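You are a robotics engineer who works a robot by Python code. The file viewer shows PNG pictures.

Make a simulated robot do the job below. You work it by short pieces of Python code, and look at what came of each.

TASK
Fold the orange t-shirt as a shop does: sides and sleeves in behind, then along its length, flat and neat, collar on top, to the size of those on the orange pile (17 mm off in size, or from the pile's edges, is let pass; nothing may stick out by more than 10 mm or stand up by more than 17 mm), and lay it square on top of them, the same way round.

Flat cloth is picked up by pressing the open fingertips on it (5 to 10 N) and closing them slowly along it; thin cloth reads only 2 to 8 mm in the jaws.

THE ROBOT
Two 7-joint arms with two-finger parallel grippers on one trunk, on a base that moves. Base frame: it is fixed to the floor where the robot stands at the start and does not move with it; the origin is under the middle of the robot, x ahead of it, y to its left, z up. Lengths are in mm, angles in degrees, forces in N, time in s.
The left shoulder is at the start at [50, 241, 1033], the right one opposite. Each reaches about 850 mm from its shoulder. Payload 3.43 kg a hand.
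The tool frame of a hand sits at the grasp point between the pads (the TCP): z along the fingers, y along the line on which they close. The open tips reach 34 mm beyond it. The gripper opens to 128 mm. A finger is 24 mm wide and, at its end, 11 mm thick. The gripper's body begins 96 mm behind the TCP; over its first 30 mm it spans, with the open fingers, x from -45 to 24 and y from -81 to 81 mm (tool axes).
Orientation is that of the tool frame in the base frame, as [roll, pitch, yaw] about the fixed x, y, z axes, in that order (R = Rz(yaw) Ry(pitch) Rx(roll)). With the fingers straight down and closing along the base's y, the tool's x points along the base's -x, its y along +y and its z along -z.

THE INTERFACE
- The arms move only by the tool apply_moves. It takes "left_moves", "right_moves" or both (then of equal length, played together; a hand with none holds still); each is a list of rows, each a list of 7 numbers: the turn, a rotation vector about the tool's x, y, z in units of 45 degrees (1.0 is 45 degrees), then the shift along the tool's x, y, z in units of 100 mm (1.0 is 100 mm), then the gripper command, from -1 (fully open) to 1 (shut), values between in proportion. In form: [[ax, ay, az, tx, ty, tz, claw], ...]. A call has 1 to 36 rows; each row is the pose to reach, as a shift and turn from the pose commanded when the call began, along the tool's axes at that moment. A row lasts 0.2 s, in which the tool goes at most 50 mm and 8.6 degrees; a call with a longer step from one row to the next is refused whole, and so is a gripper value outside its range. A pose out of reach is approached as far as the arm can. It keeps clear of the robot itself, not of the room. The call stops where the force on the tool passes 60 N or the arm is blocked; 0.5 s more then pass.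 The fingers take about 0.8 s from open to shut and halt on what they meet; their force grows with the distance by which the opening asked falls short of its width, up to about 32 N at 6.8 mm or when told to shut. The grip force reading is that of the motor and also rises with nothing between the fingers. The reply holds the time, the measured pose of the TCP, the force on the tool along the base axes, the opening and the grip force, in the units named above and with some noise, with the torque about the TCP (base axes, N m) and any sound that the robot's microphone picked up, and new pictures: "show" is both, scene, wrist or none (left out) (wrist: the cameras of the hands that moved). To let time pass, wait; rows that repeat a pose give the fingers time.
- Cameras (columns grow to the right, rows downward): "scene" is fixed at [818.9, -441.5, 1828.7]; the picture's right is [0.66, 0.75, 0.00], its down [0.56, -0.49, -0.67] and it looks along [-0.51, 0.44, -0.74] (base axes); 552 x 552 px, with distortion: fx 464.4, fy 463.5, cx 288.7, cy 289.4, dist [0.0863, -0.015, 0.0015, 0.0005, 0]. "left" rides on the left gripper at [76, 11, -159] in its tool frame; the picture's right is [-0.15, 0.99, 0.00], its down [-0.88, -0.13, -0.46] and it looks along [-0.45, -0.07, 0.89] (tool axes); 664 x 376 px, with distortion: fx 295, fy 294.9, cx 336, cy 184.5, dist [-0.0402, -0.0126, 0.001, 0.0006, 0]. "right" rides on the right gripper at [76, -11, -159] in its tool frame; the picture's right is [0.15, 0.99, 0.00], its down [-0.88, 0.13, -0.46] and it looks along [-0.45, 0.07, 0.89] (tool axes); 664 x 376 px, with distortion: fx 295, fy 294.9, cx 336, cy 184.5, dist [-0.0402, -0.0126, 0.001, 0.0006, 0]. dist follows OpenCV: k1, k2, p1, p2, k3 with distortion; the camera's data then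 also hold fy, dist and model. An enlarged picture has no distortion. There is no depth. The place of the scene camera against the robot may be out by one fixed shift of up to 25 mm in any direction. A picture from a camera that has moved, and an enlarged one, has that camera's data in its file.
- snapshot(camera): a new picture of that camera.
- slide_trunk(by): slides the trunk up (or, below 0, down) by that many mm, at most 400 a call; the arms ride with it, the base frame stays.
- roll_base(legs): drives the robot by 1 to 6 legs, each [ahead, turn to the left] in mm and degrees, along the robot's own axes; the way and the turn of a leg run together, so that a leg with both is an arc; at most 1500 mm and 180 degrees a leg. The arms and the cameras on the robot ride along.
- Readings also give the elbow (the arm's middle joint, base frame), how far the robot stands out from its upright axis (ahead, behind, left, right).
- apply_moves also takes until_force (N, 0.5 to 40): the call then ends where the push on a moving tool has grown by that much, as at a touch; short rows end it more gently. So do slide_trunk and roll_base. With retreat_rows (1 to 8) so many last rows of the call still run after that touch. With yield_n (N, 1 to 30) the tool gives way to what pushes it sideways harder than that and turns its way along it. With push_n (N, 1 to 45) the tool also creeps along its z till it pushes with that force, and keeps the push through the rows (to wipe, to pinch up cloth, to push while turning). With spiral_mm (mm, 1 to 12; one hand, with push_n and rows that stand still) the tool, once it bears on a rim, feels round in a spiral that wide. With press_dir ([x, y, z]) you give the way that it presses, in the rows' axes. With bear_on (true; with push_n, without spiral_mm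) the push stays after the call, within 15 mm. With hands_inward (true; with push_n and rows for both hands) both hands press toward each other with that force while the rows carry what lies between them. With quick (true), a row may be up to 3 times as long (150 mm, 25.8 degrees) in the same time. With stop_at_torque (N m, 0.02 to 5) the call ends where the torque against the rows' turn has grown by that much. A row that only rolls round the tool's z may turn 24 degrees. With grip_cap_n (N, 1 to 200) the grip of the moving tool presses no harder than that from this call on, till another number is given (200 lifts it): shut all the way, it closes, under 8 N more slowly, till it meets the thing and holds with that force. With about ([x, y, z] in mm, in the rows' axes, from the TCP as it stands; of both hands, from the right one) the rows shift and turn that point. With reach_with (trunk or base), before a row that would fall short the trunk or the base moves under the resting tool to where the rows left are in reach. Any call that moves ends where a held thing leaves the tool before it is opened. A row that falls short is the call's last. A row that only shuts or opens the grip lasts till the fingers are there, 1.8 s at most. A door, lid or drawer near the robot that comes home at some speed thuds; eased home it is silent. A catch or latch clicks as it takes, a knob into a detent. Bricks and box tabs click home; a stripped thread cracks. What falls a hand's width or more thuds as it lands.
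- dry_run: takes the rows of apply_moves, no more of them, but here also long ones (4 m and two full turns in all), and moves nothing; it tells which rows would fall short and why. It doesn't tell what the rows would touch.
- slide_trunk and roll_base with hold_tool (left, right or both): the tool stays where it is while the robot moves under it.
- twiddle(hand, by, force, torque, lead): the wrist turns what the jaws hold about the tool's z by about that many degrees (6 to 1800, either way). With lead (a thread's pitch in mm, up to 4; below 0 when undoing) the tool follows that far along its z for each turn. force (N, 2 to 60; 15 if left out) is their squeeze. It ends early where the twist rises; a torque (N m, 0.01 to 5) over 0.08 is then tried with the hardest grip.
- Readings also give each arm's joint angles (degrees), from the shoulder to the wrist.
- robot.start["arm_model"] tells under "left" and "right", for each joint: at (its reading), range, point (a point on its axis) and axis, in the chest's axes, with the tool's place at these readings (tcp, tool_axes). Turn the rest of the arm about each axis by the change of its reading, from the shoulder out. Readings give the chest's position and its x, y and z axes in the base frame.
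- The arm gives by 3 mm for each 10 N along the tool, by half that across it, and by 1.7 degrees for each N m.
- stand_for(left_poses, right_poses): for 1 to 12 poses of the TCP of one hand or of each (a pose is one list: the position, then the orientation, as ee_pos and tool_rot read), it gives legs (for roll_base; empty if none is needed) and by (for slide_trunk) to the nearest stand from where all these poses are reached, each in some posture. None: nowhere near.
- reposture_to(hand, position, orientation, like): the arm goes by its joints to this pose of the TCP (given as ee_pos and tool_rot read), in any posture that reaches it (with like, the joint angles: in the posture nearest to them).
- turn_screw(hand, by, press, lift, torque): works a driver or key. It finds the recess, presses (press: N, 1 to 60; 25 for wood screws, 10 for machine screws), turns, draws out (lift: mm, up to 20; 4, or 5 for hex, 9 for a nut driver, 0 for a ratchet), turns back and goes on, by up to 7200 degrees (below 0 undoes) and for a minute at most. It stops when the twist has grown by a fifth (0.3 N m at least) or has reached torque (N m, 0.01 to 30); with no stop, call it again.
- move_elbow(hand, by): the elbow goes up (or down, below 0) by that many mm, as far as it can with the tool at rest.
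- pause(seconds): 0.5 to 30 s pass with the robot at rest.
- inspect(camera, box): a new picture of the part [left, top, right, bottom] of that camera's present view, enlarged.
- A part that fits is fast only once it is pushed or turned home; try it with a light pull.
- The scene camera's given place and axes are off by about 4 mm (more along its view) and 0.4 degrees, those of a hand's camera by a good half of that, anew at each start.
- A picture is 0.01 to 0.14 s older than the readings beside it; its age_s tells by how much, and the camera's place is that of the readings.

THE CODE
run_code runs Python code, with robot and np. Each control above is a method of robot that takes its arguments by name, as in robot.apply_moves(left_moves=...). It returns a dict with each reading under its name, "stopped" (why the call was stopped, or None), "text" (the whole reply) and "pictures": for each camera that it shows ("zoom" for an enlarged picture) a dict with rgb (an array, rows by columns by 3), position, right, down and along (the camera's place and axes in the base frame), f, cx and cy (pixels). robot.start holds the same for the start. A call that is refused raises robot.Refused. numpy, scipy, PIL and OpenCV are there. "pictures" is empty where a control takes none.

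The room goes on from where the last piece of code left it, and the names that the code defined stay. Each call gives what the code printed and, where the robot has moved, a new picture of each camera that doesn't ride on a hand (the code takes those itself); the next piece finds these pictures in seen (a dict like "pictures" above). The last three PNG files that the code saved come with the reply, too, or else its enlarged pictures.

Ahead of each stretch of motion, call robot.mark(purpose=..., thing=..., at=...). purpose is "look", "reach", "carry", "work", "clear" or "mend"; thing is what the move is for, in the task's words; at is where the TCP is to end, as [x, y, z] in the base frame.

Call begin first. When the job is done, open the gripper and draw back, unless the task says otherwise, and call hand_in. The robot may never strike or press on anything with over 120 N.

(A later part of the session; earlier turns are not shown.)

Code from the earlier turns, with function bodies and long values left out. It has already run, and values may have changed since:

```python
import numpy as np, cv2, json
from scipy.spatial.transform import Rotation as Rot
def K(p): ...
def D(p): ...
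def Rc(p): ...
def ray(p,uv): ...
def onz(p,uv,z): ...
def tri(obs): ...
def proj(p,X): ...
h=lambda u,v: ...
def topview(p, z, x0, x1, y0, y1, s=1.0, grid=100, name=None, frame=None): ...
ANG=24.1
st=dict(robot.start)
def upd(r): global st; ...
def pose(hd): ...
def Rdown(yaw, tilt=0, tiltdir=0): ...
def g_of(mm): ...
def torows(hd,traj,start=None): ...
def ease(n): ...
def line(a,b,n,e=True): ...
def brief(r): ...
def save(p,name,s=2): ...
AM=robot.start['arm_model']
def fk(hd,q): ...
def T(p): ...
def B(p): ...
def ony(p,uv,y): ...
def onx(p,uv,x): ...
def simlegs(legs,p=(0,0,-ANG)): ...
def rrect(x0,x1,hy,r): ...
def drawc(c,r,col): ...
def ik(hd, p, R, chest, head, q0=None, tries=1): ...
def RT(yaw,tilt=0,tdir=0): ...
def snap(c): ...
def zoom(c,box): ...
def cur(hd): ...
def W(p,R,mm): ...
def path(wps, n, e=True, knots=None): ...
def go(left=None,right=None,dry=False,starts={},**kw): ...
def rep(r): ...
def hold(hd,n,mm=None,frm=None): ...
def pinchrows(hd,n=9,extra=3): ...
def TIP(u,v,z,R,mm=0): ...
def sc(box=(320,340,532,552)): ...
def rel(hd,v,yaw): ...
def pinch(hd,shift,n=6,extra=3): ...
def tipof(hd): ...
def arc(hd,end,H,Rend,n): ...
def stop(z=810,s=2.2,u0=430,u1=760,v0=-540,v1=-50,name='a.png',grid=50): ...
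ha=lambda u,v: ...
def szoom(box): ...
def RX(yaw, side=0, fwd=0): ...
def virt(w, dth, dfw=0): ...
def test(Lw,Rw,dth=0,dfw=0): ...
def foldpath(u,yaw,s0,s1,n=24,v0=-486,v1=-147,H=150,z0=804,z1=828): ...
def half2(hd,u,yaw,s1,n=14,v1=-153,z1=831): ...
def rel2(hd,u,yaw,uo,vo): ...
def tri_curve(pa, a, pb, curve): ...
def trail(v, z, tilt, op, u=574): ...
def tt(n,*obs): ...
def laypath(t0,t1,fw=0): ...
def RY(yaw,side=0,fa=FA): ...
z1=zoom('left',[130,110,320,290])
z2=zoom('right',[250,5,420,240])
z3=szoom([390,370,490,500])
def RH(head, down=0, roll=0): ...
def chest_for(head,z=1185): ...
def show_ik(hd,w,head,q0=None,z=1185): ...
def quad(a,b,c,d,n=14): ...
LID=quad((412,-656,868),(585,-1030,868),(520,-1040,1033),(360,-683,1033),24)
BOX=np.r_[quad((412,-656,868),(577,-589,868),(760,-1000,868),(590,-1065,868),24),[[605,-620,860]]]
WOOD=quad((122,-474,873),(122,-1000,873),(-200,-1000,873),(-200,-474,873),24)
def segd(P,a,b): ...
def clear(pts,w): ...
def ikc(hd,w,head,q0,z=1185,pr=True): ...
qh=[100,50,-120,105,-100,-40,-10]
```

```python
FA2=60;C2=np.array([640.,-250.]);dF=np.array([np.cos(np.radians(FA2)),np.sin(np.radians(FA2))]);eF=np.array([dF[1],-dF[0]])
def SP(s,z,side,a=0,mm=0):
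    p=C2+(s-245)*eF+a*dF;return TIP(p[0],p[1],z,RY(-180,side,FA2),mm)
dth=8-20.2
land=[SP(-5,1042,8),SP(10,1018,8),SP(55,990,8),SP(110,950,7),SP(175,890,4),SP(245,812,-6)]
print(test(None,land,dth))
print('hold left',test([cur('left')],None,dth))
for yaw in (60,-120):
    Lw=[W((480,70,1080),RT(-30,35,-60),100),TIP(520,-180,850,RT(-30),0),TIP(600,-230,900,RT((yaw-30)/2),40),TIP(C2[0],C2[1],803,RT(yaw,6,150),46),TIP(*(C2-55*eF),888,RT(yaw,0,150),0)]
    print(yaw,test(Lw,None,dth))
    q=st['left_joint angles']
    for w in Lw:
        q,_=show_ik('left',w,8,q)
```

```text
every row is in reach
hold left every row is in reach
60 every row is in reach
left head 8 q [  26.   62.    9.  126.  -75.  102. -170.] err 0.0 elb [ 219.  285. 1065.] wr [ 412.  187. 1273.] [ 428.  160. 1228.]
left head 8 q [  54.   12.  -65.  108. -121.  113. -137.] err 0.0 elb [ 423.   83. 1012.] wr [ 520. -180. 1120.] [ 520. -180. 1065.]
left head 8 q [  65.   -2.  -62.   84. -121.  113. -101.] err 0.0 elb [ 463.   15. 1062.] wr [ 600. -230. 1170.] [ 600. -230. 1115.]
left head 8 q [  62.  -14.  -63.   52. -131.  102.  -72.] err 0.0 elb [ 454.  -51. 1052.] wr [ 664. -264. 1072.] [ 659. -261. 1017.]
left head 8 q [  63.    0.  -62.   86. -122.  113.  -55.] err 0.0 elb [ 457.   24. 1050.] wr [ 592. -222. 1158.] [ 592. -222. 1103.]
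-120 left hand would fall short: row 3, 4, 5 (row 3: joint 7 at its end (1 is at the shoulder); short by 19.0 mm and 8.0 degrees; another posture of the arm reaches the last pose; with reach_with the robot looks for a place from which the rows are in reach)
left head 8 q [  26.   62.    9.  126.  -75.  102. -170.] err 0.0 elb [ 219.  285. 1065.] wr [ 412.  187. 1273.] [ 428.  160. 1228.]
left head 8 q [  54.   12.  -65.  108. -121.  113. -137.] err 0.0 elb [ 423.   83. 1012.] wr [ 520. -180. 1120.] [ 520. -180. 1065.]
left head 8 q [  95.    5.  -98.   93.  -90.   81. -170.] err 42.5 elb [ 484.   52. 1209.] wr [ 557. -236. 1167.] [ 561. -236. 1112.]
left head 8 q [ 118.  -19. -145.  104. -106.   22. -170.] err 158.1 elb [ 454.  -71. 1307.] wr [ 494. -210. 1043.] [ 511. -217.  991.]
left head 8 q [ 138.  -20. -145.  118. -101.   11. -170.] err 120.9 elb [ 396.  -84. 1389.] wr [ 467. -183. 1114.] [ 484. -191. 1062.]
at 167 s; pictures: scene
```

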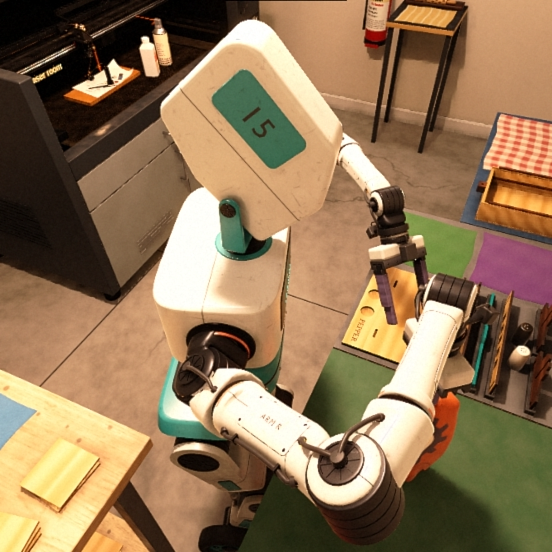

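```python
robot.mark(purpose='mend',thing='orange t-shirt',at=list(map(float,pose('right')[0])))
r=upd(robot.roll_base(legs=[[0,-12]],hold_tool='both'));rep(r);print(r['robot x, y, heading'],T([*r['robot x, y, heading'][:2],0]))
land=[SP(-5,1042,8),SP(10,1018,8),SP(55,990,8),SP(110,950,7),SP(175,890,4)]
Lwait=W((510,60,1050),RT(-15,35,-65),101)
Ra=line(cur('right'),land[0],11)
La=line(cur('left'),Lwait,7)+[Lwait]*4
Rb=path(land,18)
go(La+[Lwait]*18,Ra+Rb,dry=True)
```

```text
stopped None t 169.7 chest z 1184.7
left [ 5.1860e+02 -1.0000e+00  1.0104e+03] [-167.7, 38.3, 178.5] F [1.4 1.8 1.8] open 101.0 0.0 elb [ 194.  313. 1185.] [  89.   83.  -87.  139.  -91.   51. -162.]
right [ 606.8 -286.7 1097.2] [172.0, 0.1, 63.8] F [-0.4 -0.9 -2.2] open 3.4 31.9 elb [ 508. -552. 1334.] [ 122.   25. -102.   99.  -68.   93.   38.]
[247.0, -152.1, 31.8] [ 163.4 -239.7    0. ]
every row is in reach
at 170 s; pictures: scene
```

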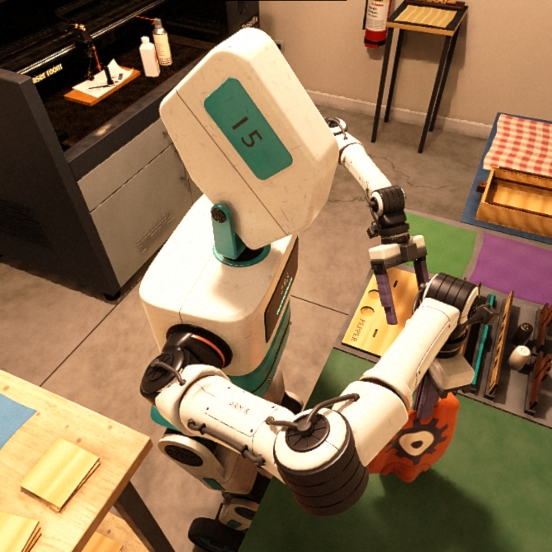

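```python
robot.mark(purpose='mend',thing='orange t-shirt',at=list(map(float,land[-1][0])))
r=go(La+[Lwait]*18,Ra+Rb)
pl=snap('left');save(pl,'l.png',2);pr=snap('right');save(pr,'r.png',2)
Z=szoom([320,370,490,540]);save(Z,'c.png',1.5)
```

```text
stopped None t 176.0 chest z 1184.5
left [ 510.1   59.5 1050.2] [-152.0, 21.6, -165.8] F [ 2.7 -0.3  2.6] open 101.0 0.0 elb [ 188.  313. 1190.] [  93.   84.  -81.  122.  -63.   71. -167.]
right [ 576.3 -213.3  923.6] [175.7, -0.1, 83.9] F [-0.4  0.8 -0.9] open 3.4 32.1 elb [ 547. -488. 1260.] [ 106.   13. -112.  102.  -82.   72.   33.]
at 176 s; pictures: scene, l.png, r.png, c.png
```

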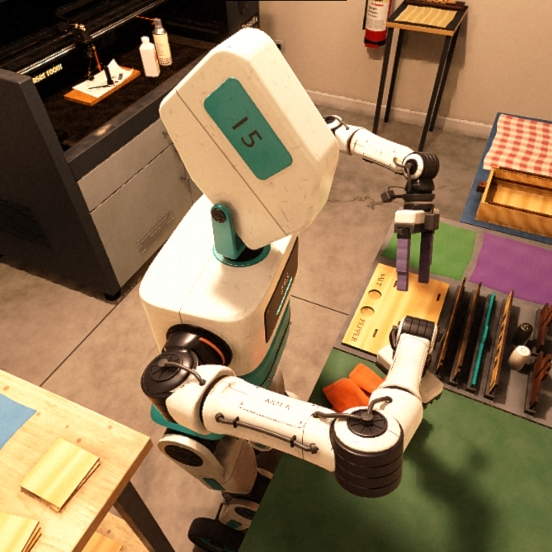

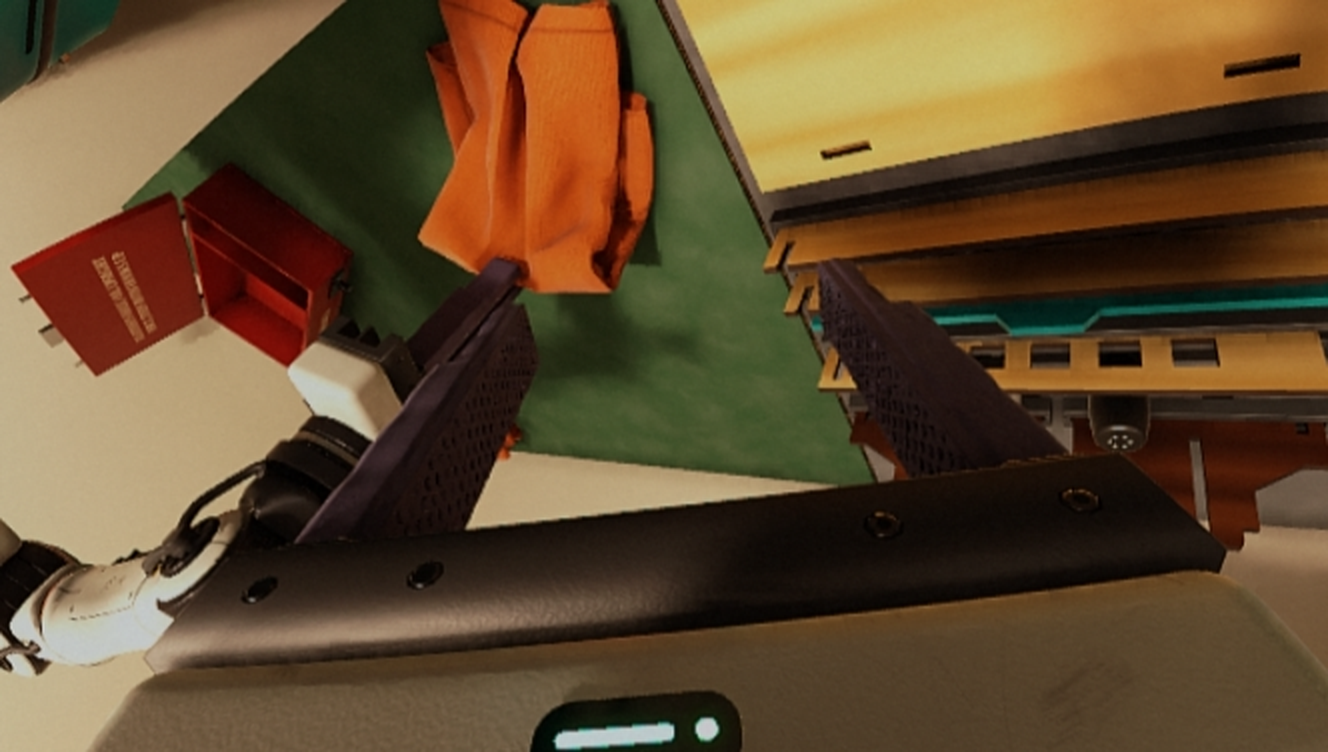

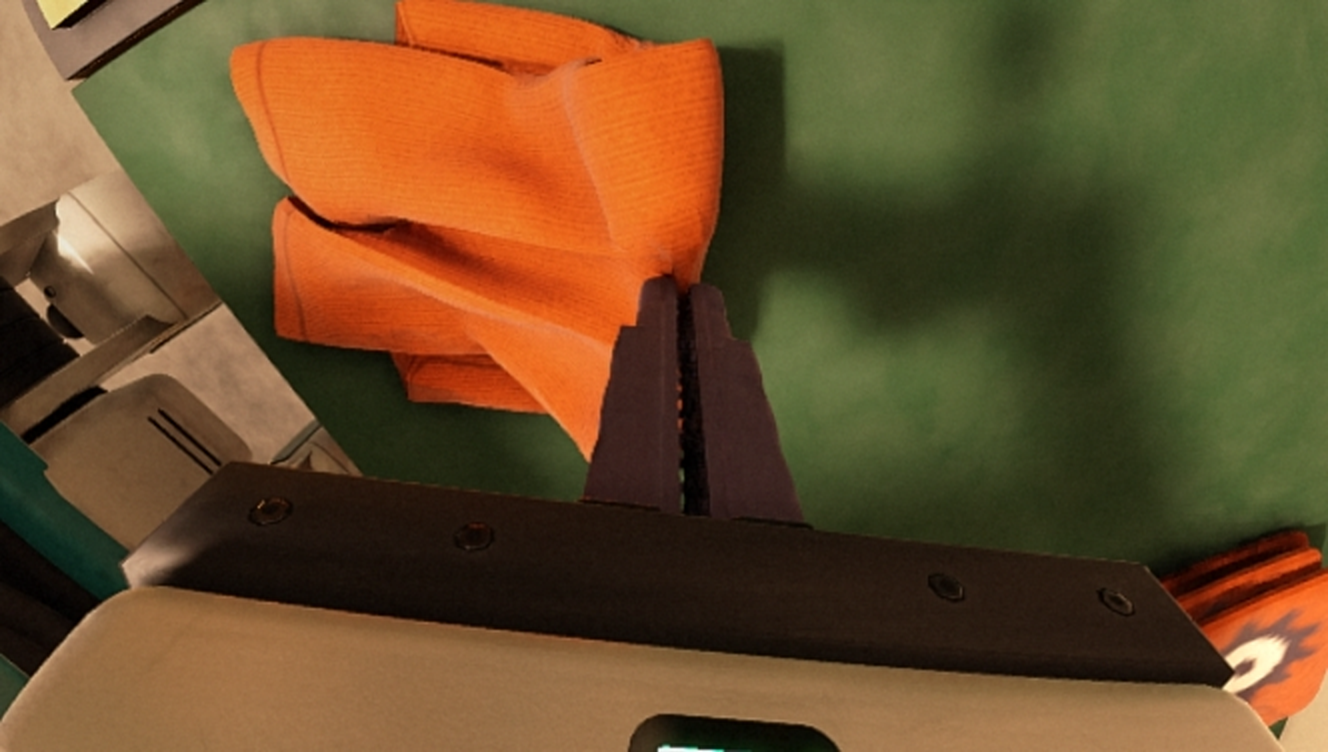

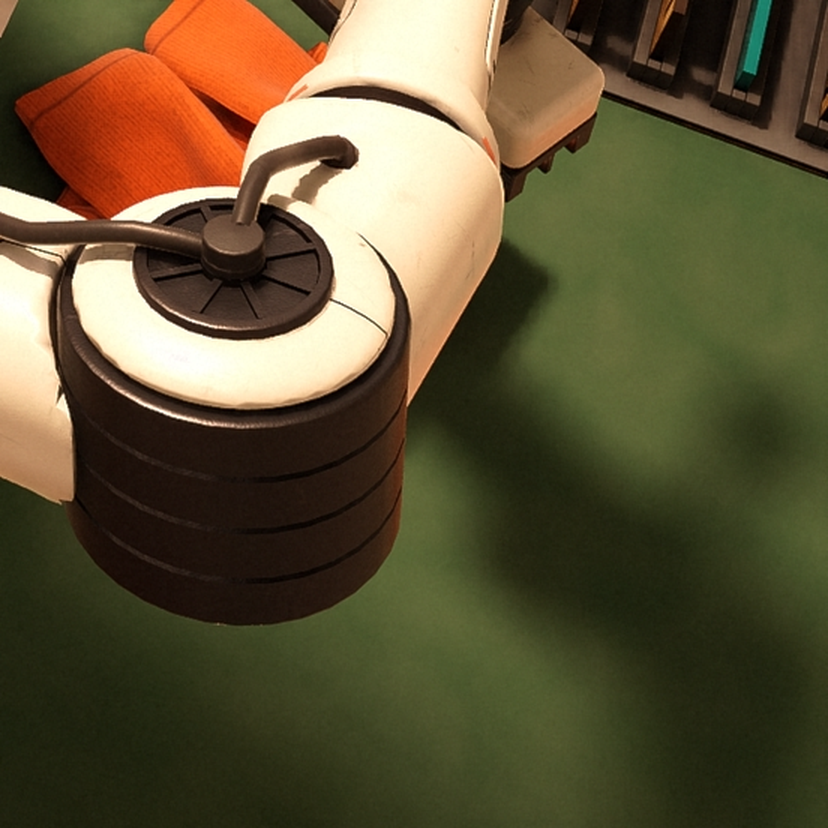

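```python
tt('hem far corner',(pr,(236,46)),(pl,(611,3)))
tt('hem near corner',(pr,(277,337)),(pl,(440,0)))
tt('hem pleat',(pr,(291,197)),(pl,(531,12)))
tt('collar far',(pr,(400,3)),(pl,(643,95)))
tt('collar near',(pr,(411,401)),(pl,(427,50)))
tt('fold far',(pr,(712,40)),(pl,(614,292)))
print(T(onz(pr,h(400,3),805)),T(onz(pr,h(411,401),803)))
z1=zoom('left',[195,0,345,160]);save(z1,'a.png',1.6)
z2=zoom('right',[105,0,375,240]);save(z2,'b.png',1.6)
```

```text
hem far corner [454.2 -67.3 810.5] [0.3 0.3]
hem near corner [ 403.1 -175.4  825.9] [1.8 1.8]
hem pleat [ 437.7 -126.4  809.3] [0. 0.]
collar far [517.2 -81.5 802.2] [4.2 4.2]
collar near [ 425.5 -238.6  804.2] [0.5 0.5]
fold far [ 621.8 -139.5  876.6] [1.4 1.4]
[521.6 -79.9 805. ] [ 424.3 -239.4  803. ]
at 176 s; pictures: a.png, b.png
```

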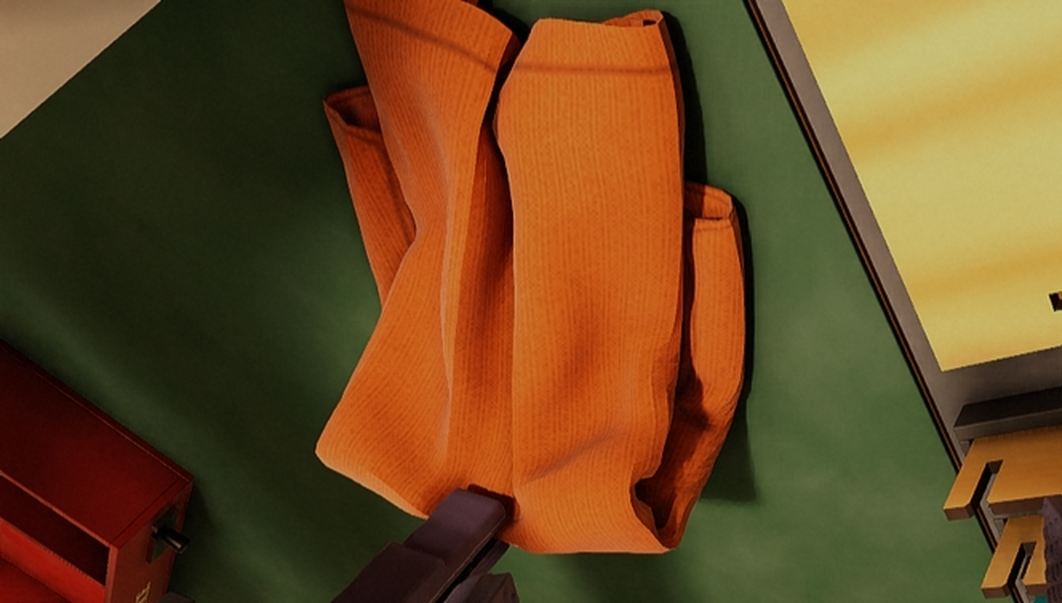

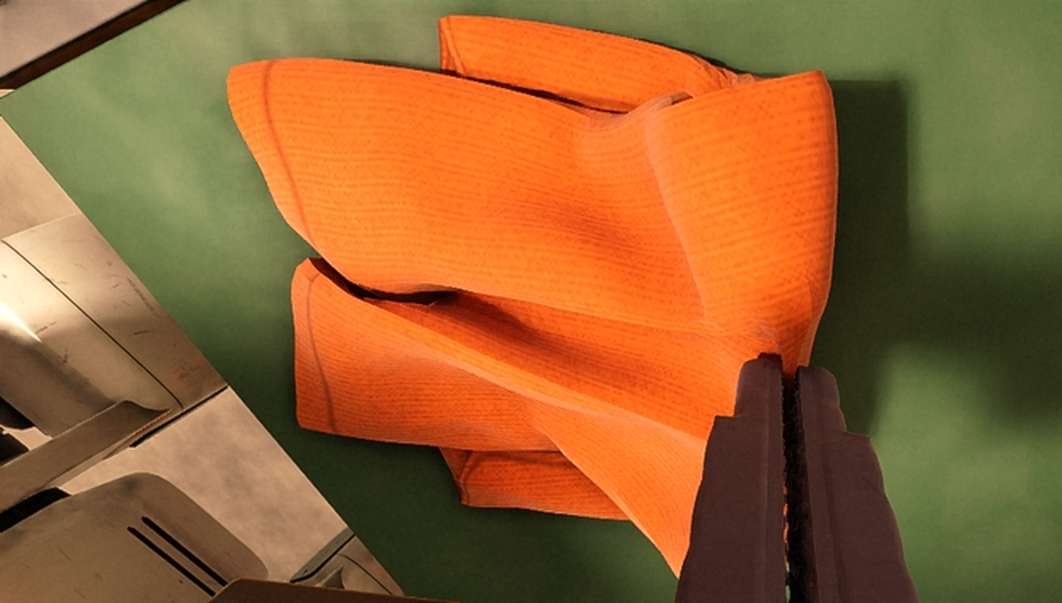

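```python
def SA(P):
    q=np.array(P[:2])-C2;return np.round([q@eF+245,q@dF,P[2]],1)
def t2(n,a,b):
    X,e=tri([(z1,np.array(a)/1.6),(z2,np.array(b)/1.6)]);print(n,T(X),'s,a,z',SA(T(X)),np.round(e,1))
print(z1['rgb'].shape,z2['rgb'].shape)
t2('far lobe hemline inner',(512,68),(300,228))
t2('far lobe hemline outer',(668,72),(270,62))
t2('near lobe hemline inner',(492,72),(315,275))
t2('gap end',(497,140),(450,295))
t2('far crease',(530,478),(705,322))
t2('near kink',(415,235),(535,415))
t2('fold near',(318,452),(690,590))
def SW(s,a,z,R,mm):
    p=C2+(s-245)*eF+a*dF;return TIP(p[0],p[1],z,R,mm)
Rs=RT(-30,18,-30)
wps=[cur('left'),SW(25,25,900,Rs,0),SW(42,0,850,Rs,0),SW(50,0,817,Rs,0)]
Lp=path(wps,16)
go(Lp,None,dry=True)
```

```text
(377, 664, 3) (377, 664, 3)
far lobe hemline inner [ 446.8 -119.   826.6] s,a,z [ 12.2  16.8 826.6] [3.1 3.1]
far lobe hemline outer [468.1 -72.4 816.1] s,a,z [  7.3  67.9 816.1] [0.2 0.2]
near lobe hemline inner [ 443.1 -132.   824.9] s,a,z [ 15.5   3.7 824.9] [0.2 0.2]
gap end [ 468.9 -159.8  807.6] s,a,z [ 51.7  -7.4 807.6] [5.1 5.1]
far crease [ 569.2 -185.2  879.8] s,a,z [151.3  20.7 879.8] [1.5 1.5]
near kink [ 482.1 -209.6  827.6] s,a,z [ 88.1 -44.  827.6] [3.9 3.9]
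fold near [ 526.8 -262.7  898.8] s,a,z [153.3 -67.6 898.8] [2.9 2.9]
left hand would fall short: row 10, 11 (row 10: joint 4 at its end (1 is at the shoulder); short by 24.0 mm and 3.0 degrees; another posture of the arm reaches the last pose; with reach_with the robot looks for a place from which the rows are in reach)
at 176 s; pictures: scene
```

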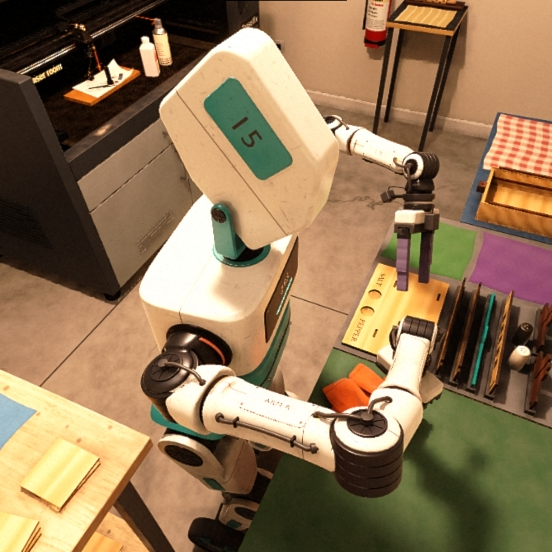

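```python
def handpts(w,hd):
    p,R,g=w;op=(1-g)*64
    P=[[x,y,z] for x in np.linspace(-45,24,5) for y in np.linspace(-81,81,9) for z in(-96,-111,-126)]
    P+=[[x,y*(op/2+t),z] for x in(-12,12) for y in(-1,1) for z,t in((34,0),(34,11),(10,14),(-20,20),(-60,24),(-95,26))]
    s=11 if hd=='left' else -11
    P+=[[x,s+y,z] for x in(60,76,98) for y in(-25,0,25) for z in(-145,-165,-190)]
    P+=[[42*np.cos(a),42*np.sin(a),z] for a in np.arange(0,6.28,.5) for z in(-140,-170,-200,-230,-260,-285)]
    return p+R.apply(np.array(P,float))
from scipy.spatial.distance import cdist
def gap(wl,wr): return round(cdist(handpts(wl,'left'),handpts(wr,'right')).min())
for tl,yw in ((10,-30),(6,-30),(12,-25)):
    Rs=RT(yw,tl,-30)
    wps=[cur('left'),SW(45,45,900,Rs,0),SW(46,2,850,Rs,0),SW(50,-2,817,Rs,0)]
    Lp=path(wps,16)
    print(tl,min(gap(w,cur('right')) for w in Lp),gap(SW(50,-2,817,Rs,100),cur('right')))
    go(Lp,None,dry=True)
```

```text
10 15 27
every row is in reach
6 6 13
every row is in reach
12 13 35
every row is in reach
at 176 s; pictures: scene
```

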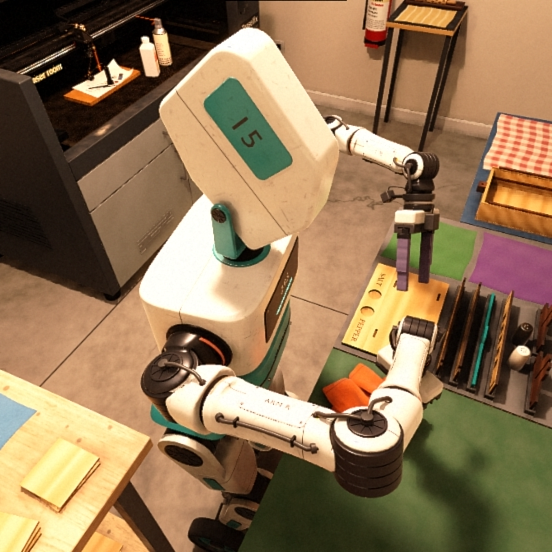

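```python
Rs=RT(-28,11,-30)
wps=[cur('left'),SW(40,50,895,Rs,0),SW(44,2,852,Rs,0),SW(48,-2,818,Rs,0)]
Lp=path(wps,17)
Rt=SP(175,890,-12)
Rp=line(cur('right'),Rt,8)+[Rt]*9
print([gap(a,b) for a,b in zip(Lp,Rp)])
t=go(Lp,Rp,dry=True)
if 'every row' in t:
    robot.mark(purpose='mend',thing='orange t-shirt',at=list(map(float,Lp[-1][0])))
    r=go(Lp,Rp)
    pl=snap('left');save(pl,'l.png',2);pr=snap('right');save(pr,'r.png',2)
```

```text
[122, 125, 129, 126, 123, 121, 120, 107, 88, 77, 69, 62, 61, 63, 67, 71, 74]
every row is in reach
stopped None t 180.1 chest z 1185.3
left [ 463.5 -151.1  851.7] [-179.5, 11.2, 176.5] F [-0.2  1.4  3.4] open 0.0 24.1 elb [ 439.  168. 1136.] [  81.   28. -104.  130. -119.   77. -109.]
right [ 586.1 -219.2  923.6] [-167.7, -0.1, 84.4] F [-0.5  0.1  1.1] open 3.4 31.5 elb [ 550. -524. 1229.] [ 100.   20. -108.   93.  -69.   72.   14.]
at 180 s; pictures: scene, l.png, r.png
```

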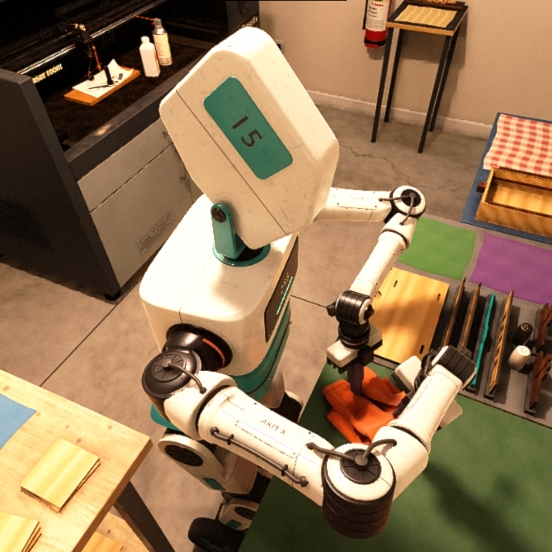

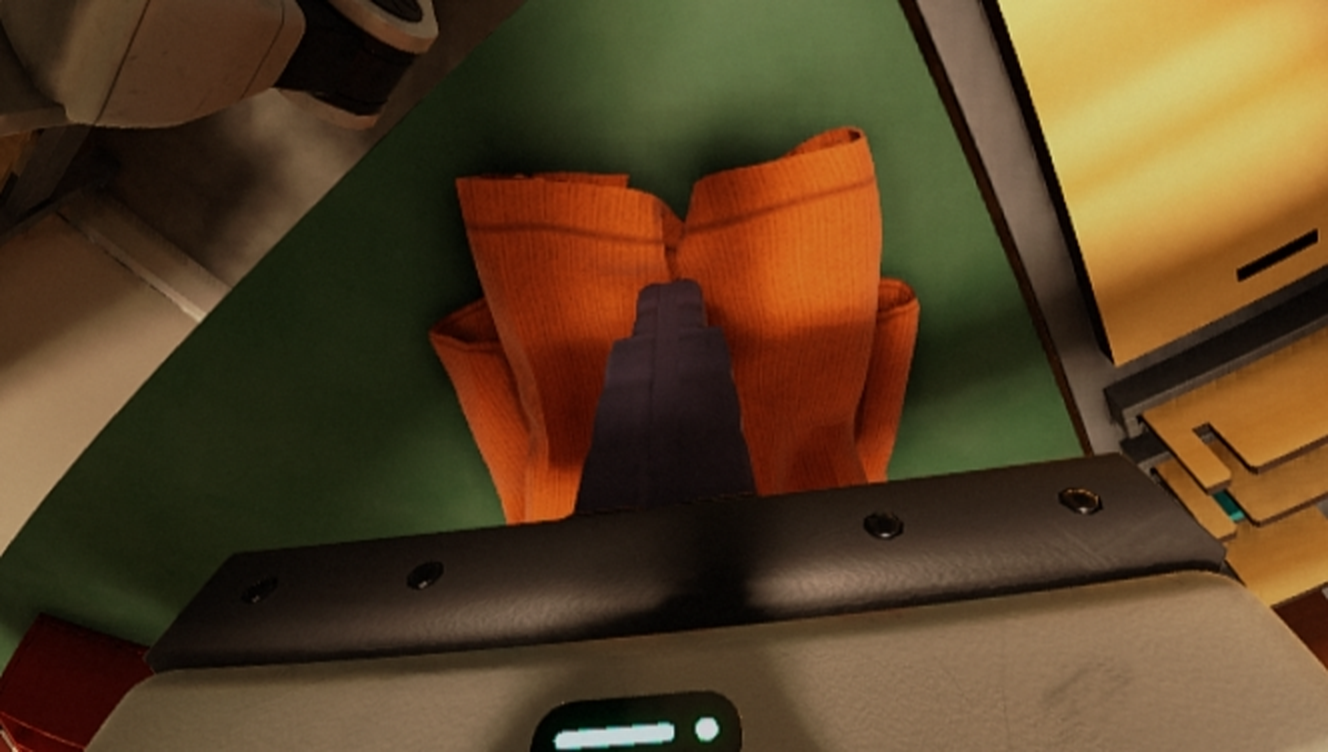

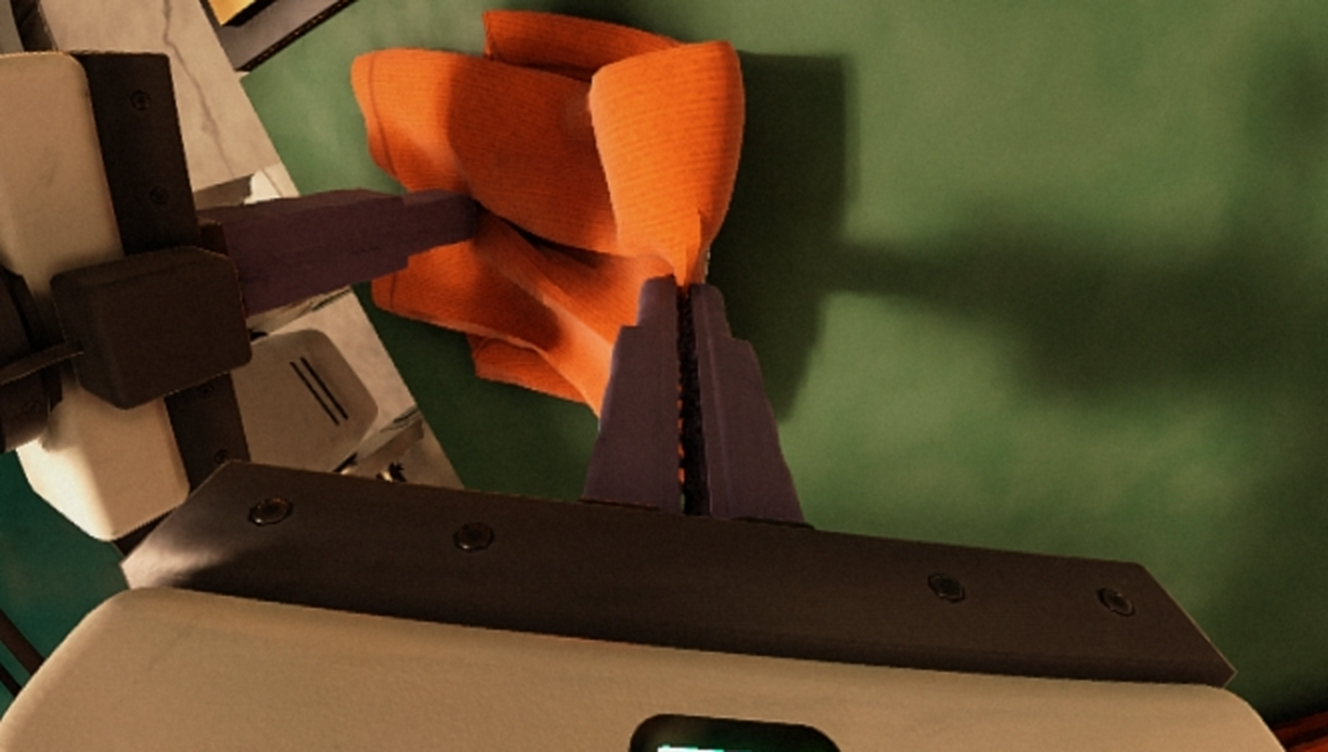

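```python
Lp=path([cur('left'),SW(48,-2,813,Rs,14),SW(48,-2,812,Rs,45),SW(48,-2,813,Rs,84)],11,e=False,knots=[0,2,6,11])
robot.mark(purpose='mend',thing='orange t-shirt',at=list(map(float,Lp[-1][0])))
r=go(Lp,None)
pl=snap('left');save(pl,'l.png',2);pr=snap('right');save(pr,'r.png',2)
```

```text
stopped None t 182.4 chest z 1185.3
left [ 462.8 -149.   846.2] [-179.5, 11.0, 176.2] F [1.6 1.4 1.7] open 84.1 0.2 elb [ 437.  169. 1133.] [  80.   28. -105.  130. -120.   76. -110.]
right [ 586.1 -219.2  923.5] [-167.7, -0.1, 84.4] F [-0.8  0.   1.2] open 3.4 31.9 elb [ 550. -524. 1229.] [ 100.   20. -108.   93.  -69.   72.   14.]
at 182 s; pictures: scene, l.png, r.png
```

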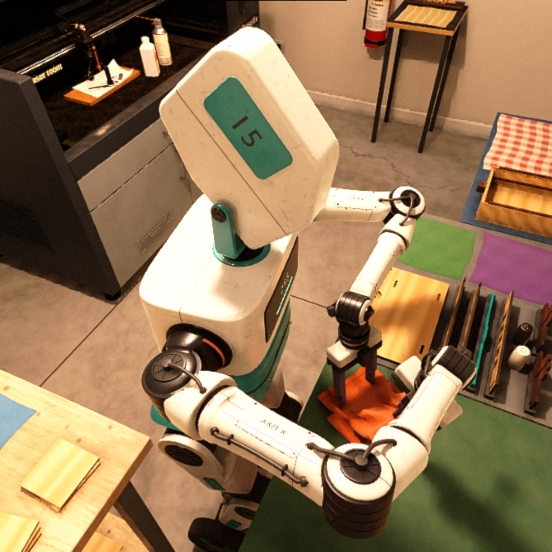

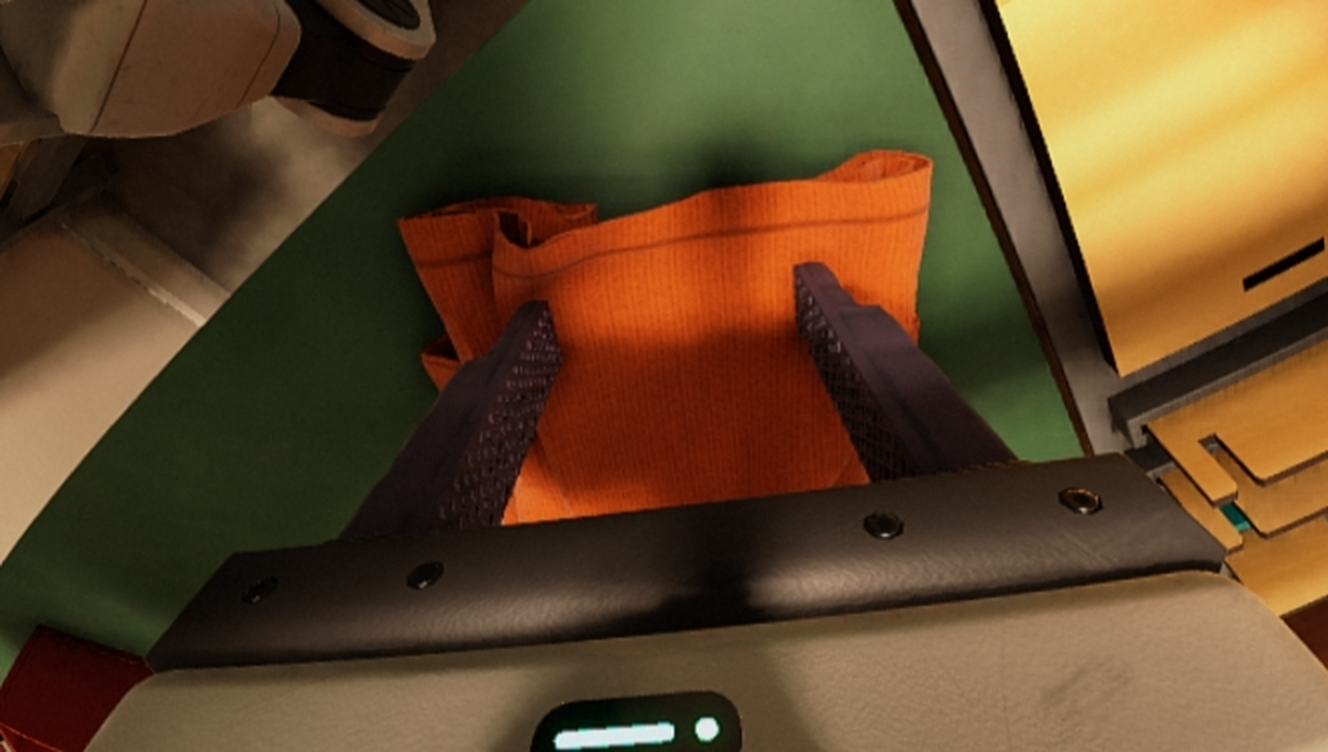

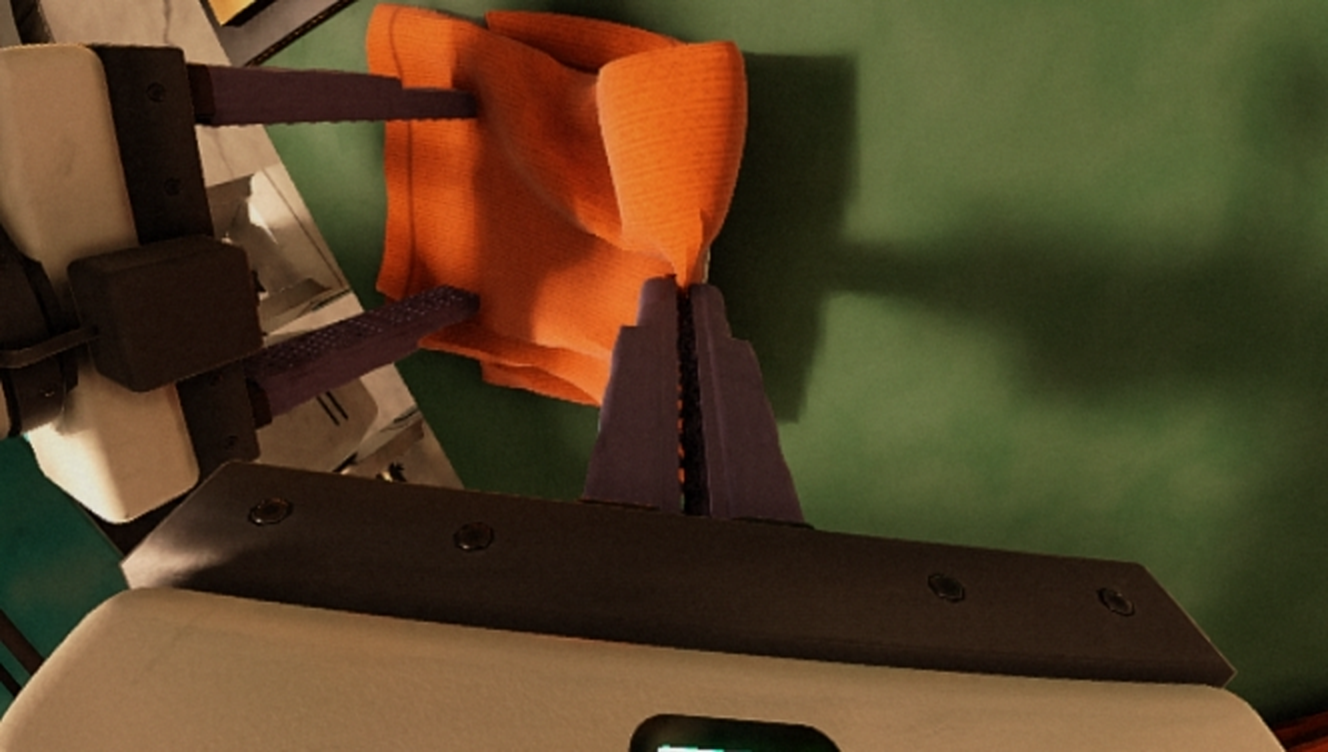

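```python
for n,a in (('far',(931,158)),('near',(398,219)),('tuck',(497,213)),('tuck2',(530,247)),('flap end',(596,205))):
    print(n,SA(T(onz(pl,h(*a),815))))
print(SA(tt('far',(pl,(931,158)),(pr,(372,6)))))
print(SA(tt('tuck',(pl,(497,213)),(pr,(377,290)))))
z1=zoom('left',[185,80,325,200]);save(z1,'a.png',1.6)
z2=zoom('right',[170,110,330,220]);save(z2,'b.png',1.6)
Z=szoom([305,360,415,450]);save(Z,'c.png',1.5)
```

```text
far [3.00e-01 8.11e+01 8.15e+02]
near [ 3.00e-01 -8.19e+01  8.15e+02]
tuck [  2.4 -50.7 815. ]
tuck2 [ 14.9 -43.5 815. ]
flap end [  3.6 -19.9 815. ]
far [471.6 -55.6 810.2] [0.9 0.9]
[  2.   84.2 810.2]
tuck [ 403.7 -172.4  817.8] [1.2 1.2]
[  1.6 -50.9 817.8]
at 182 s; pictures: a.png, b.png, c.png
```

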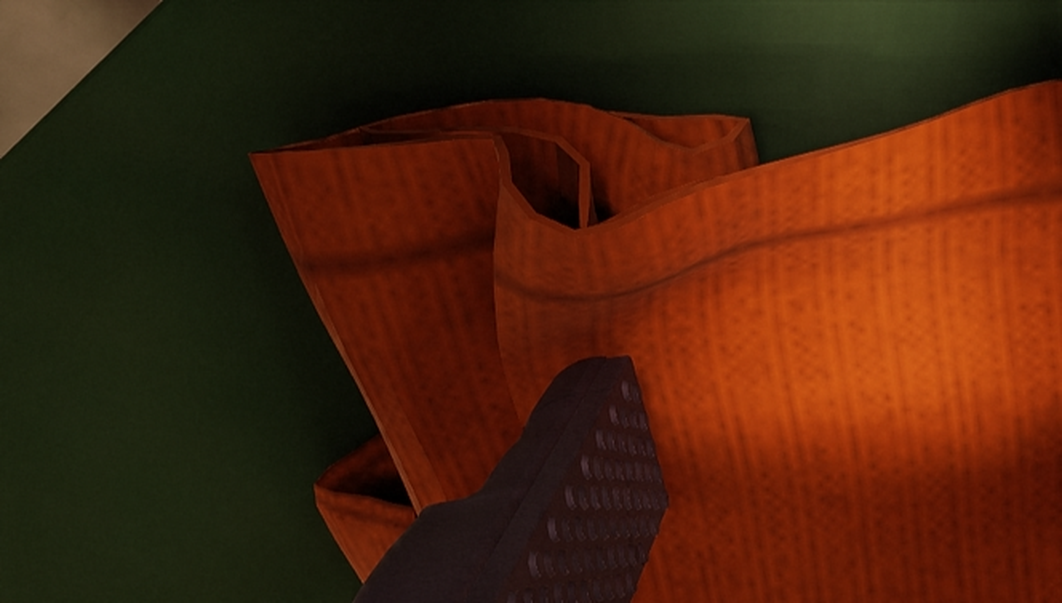

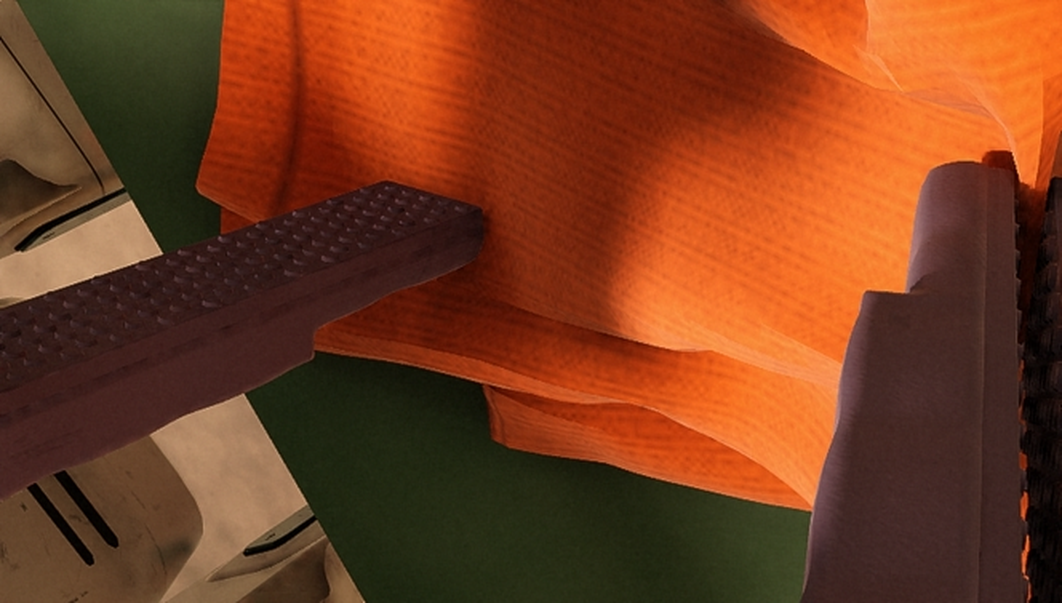

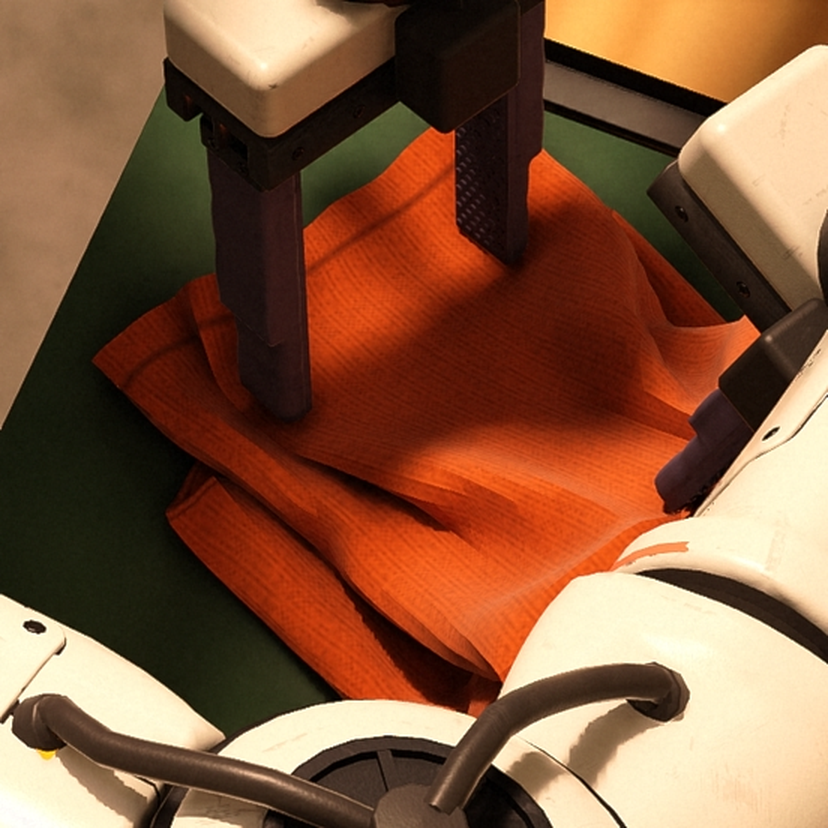

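```python
Rs2=RT(-30,9,-30)
Lp=path([cur('left'),SW(44,-3,833,Rs2,88),SW(36,-8,835,Rs2,106),SW(32,-8,822,Rs2,106),SW(32,-8,807.5,Rs2,106)],11,knots=[0,3,6,8,11])
Lp+=line(Lp[-1],SW(32,-9,807.5,Rs2,128),5,e=False)
robot.mark(purpose='mend',thing='orange t-shirt',at=list(map(float,Lp[-1][0])))
r=go(Lp,None)
pl=snap('left');save(pl,'l.png',2);pr=snap('right');save(pr,'r.png',2)
Z=szoom([305,360,415,450]);save(Z,'c.png',1.5)
```

```text
stopped None t 185.9 chest z 1185.3
left [ 446.9 -148.4  842. ] [179.8, 8.8, 174.1] F [ 1.  -0.4  3. ] open 127.9 0.1 elb [ 441.  163. 1131.] [  80.   27. -106.  130. -119.   78. -110.]
right [ 586.  -219.2  923.6] [-167.7, -0.1, 84.4] F [-0.6  0.1  1.3] open 3.4 32.1 elb [ 550. -524. 1229.] [ 100.   20. -108.   93.  -69.   72.   14.]
at 186 s; pictures: scene, l.png, r.png, c.png
```

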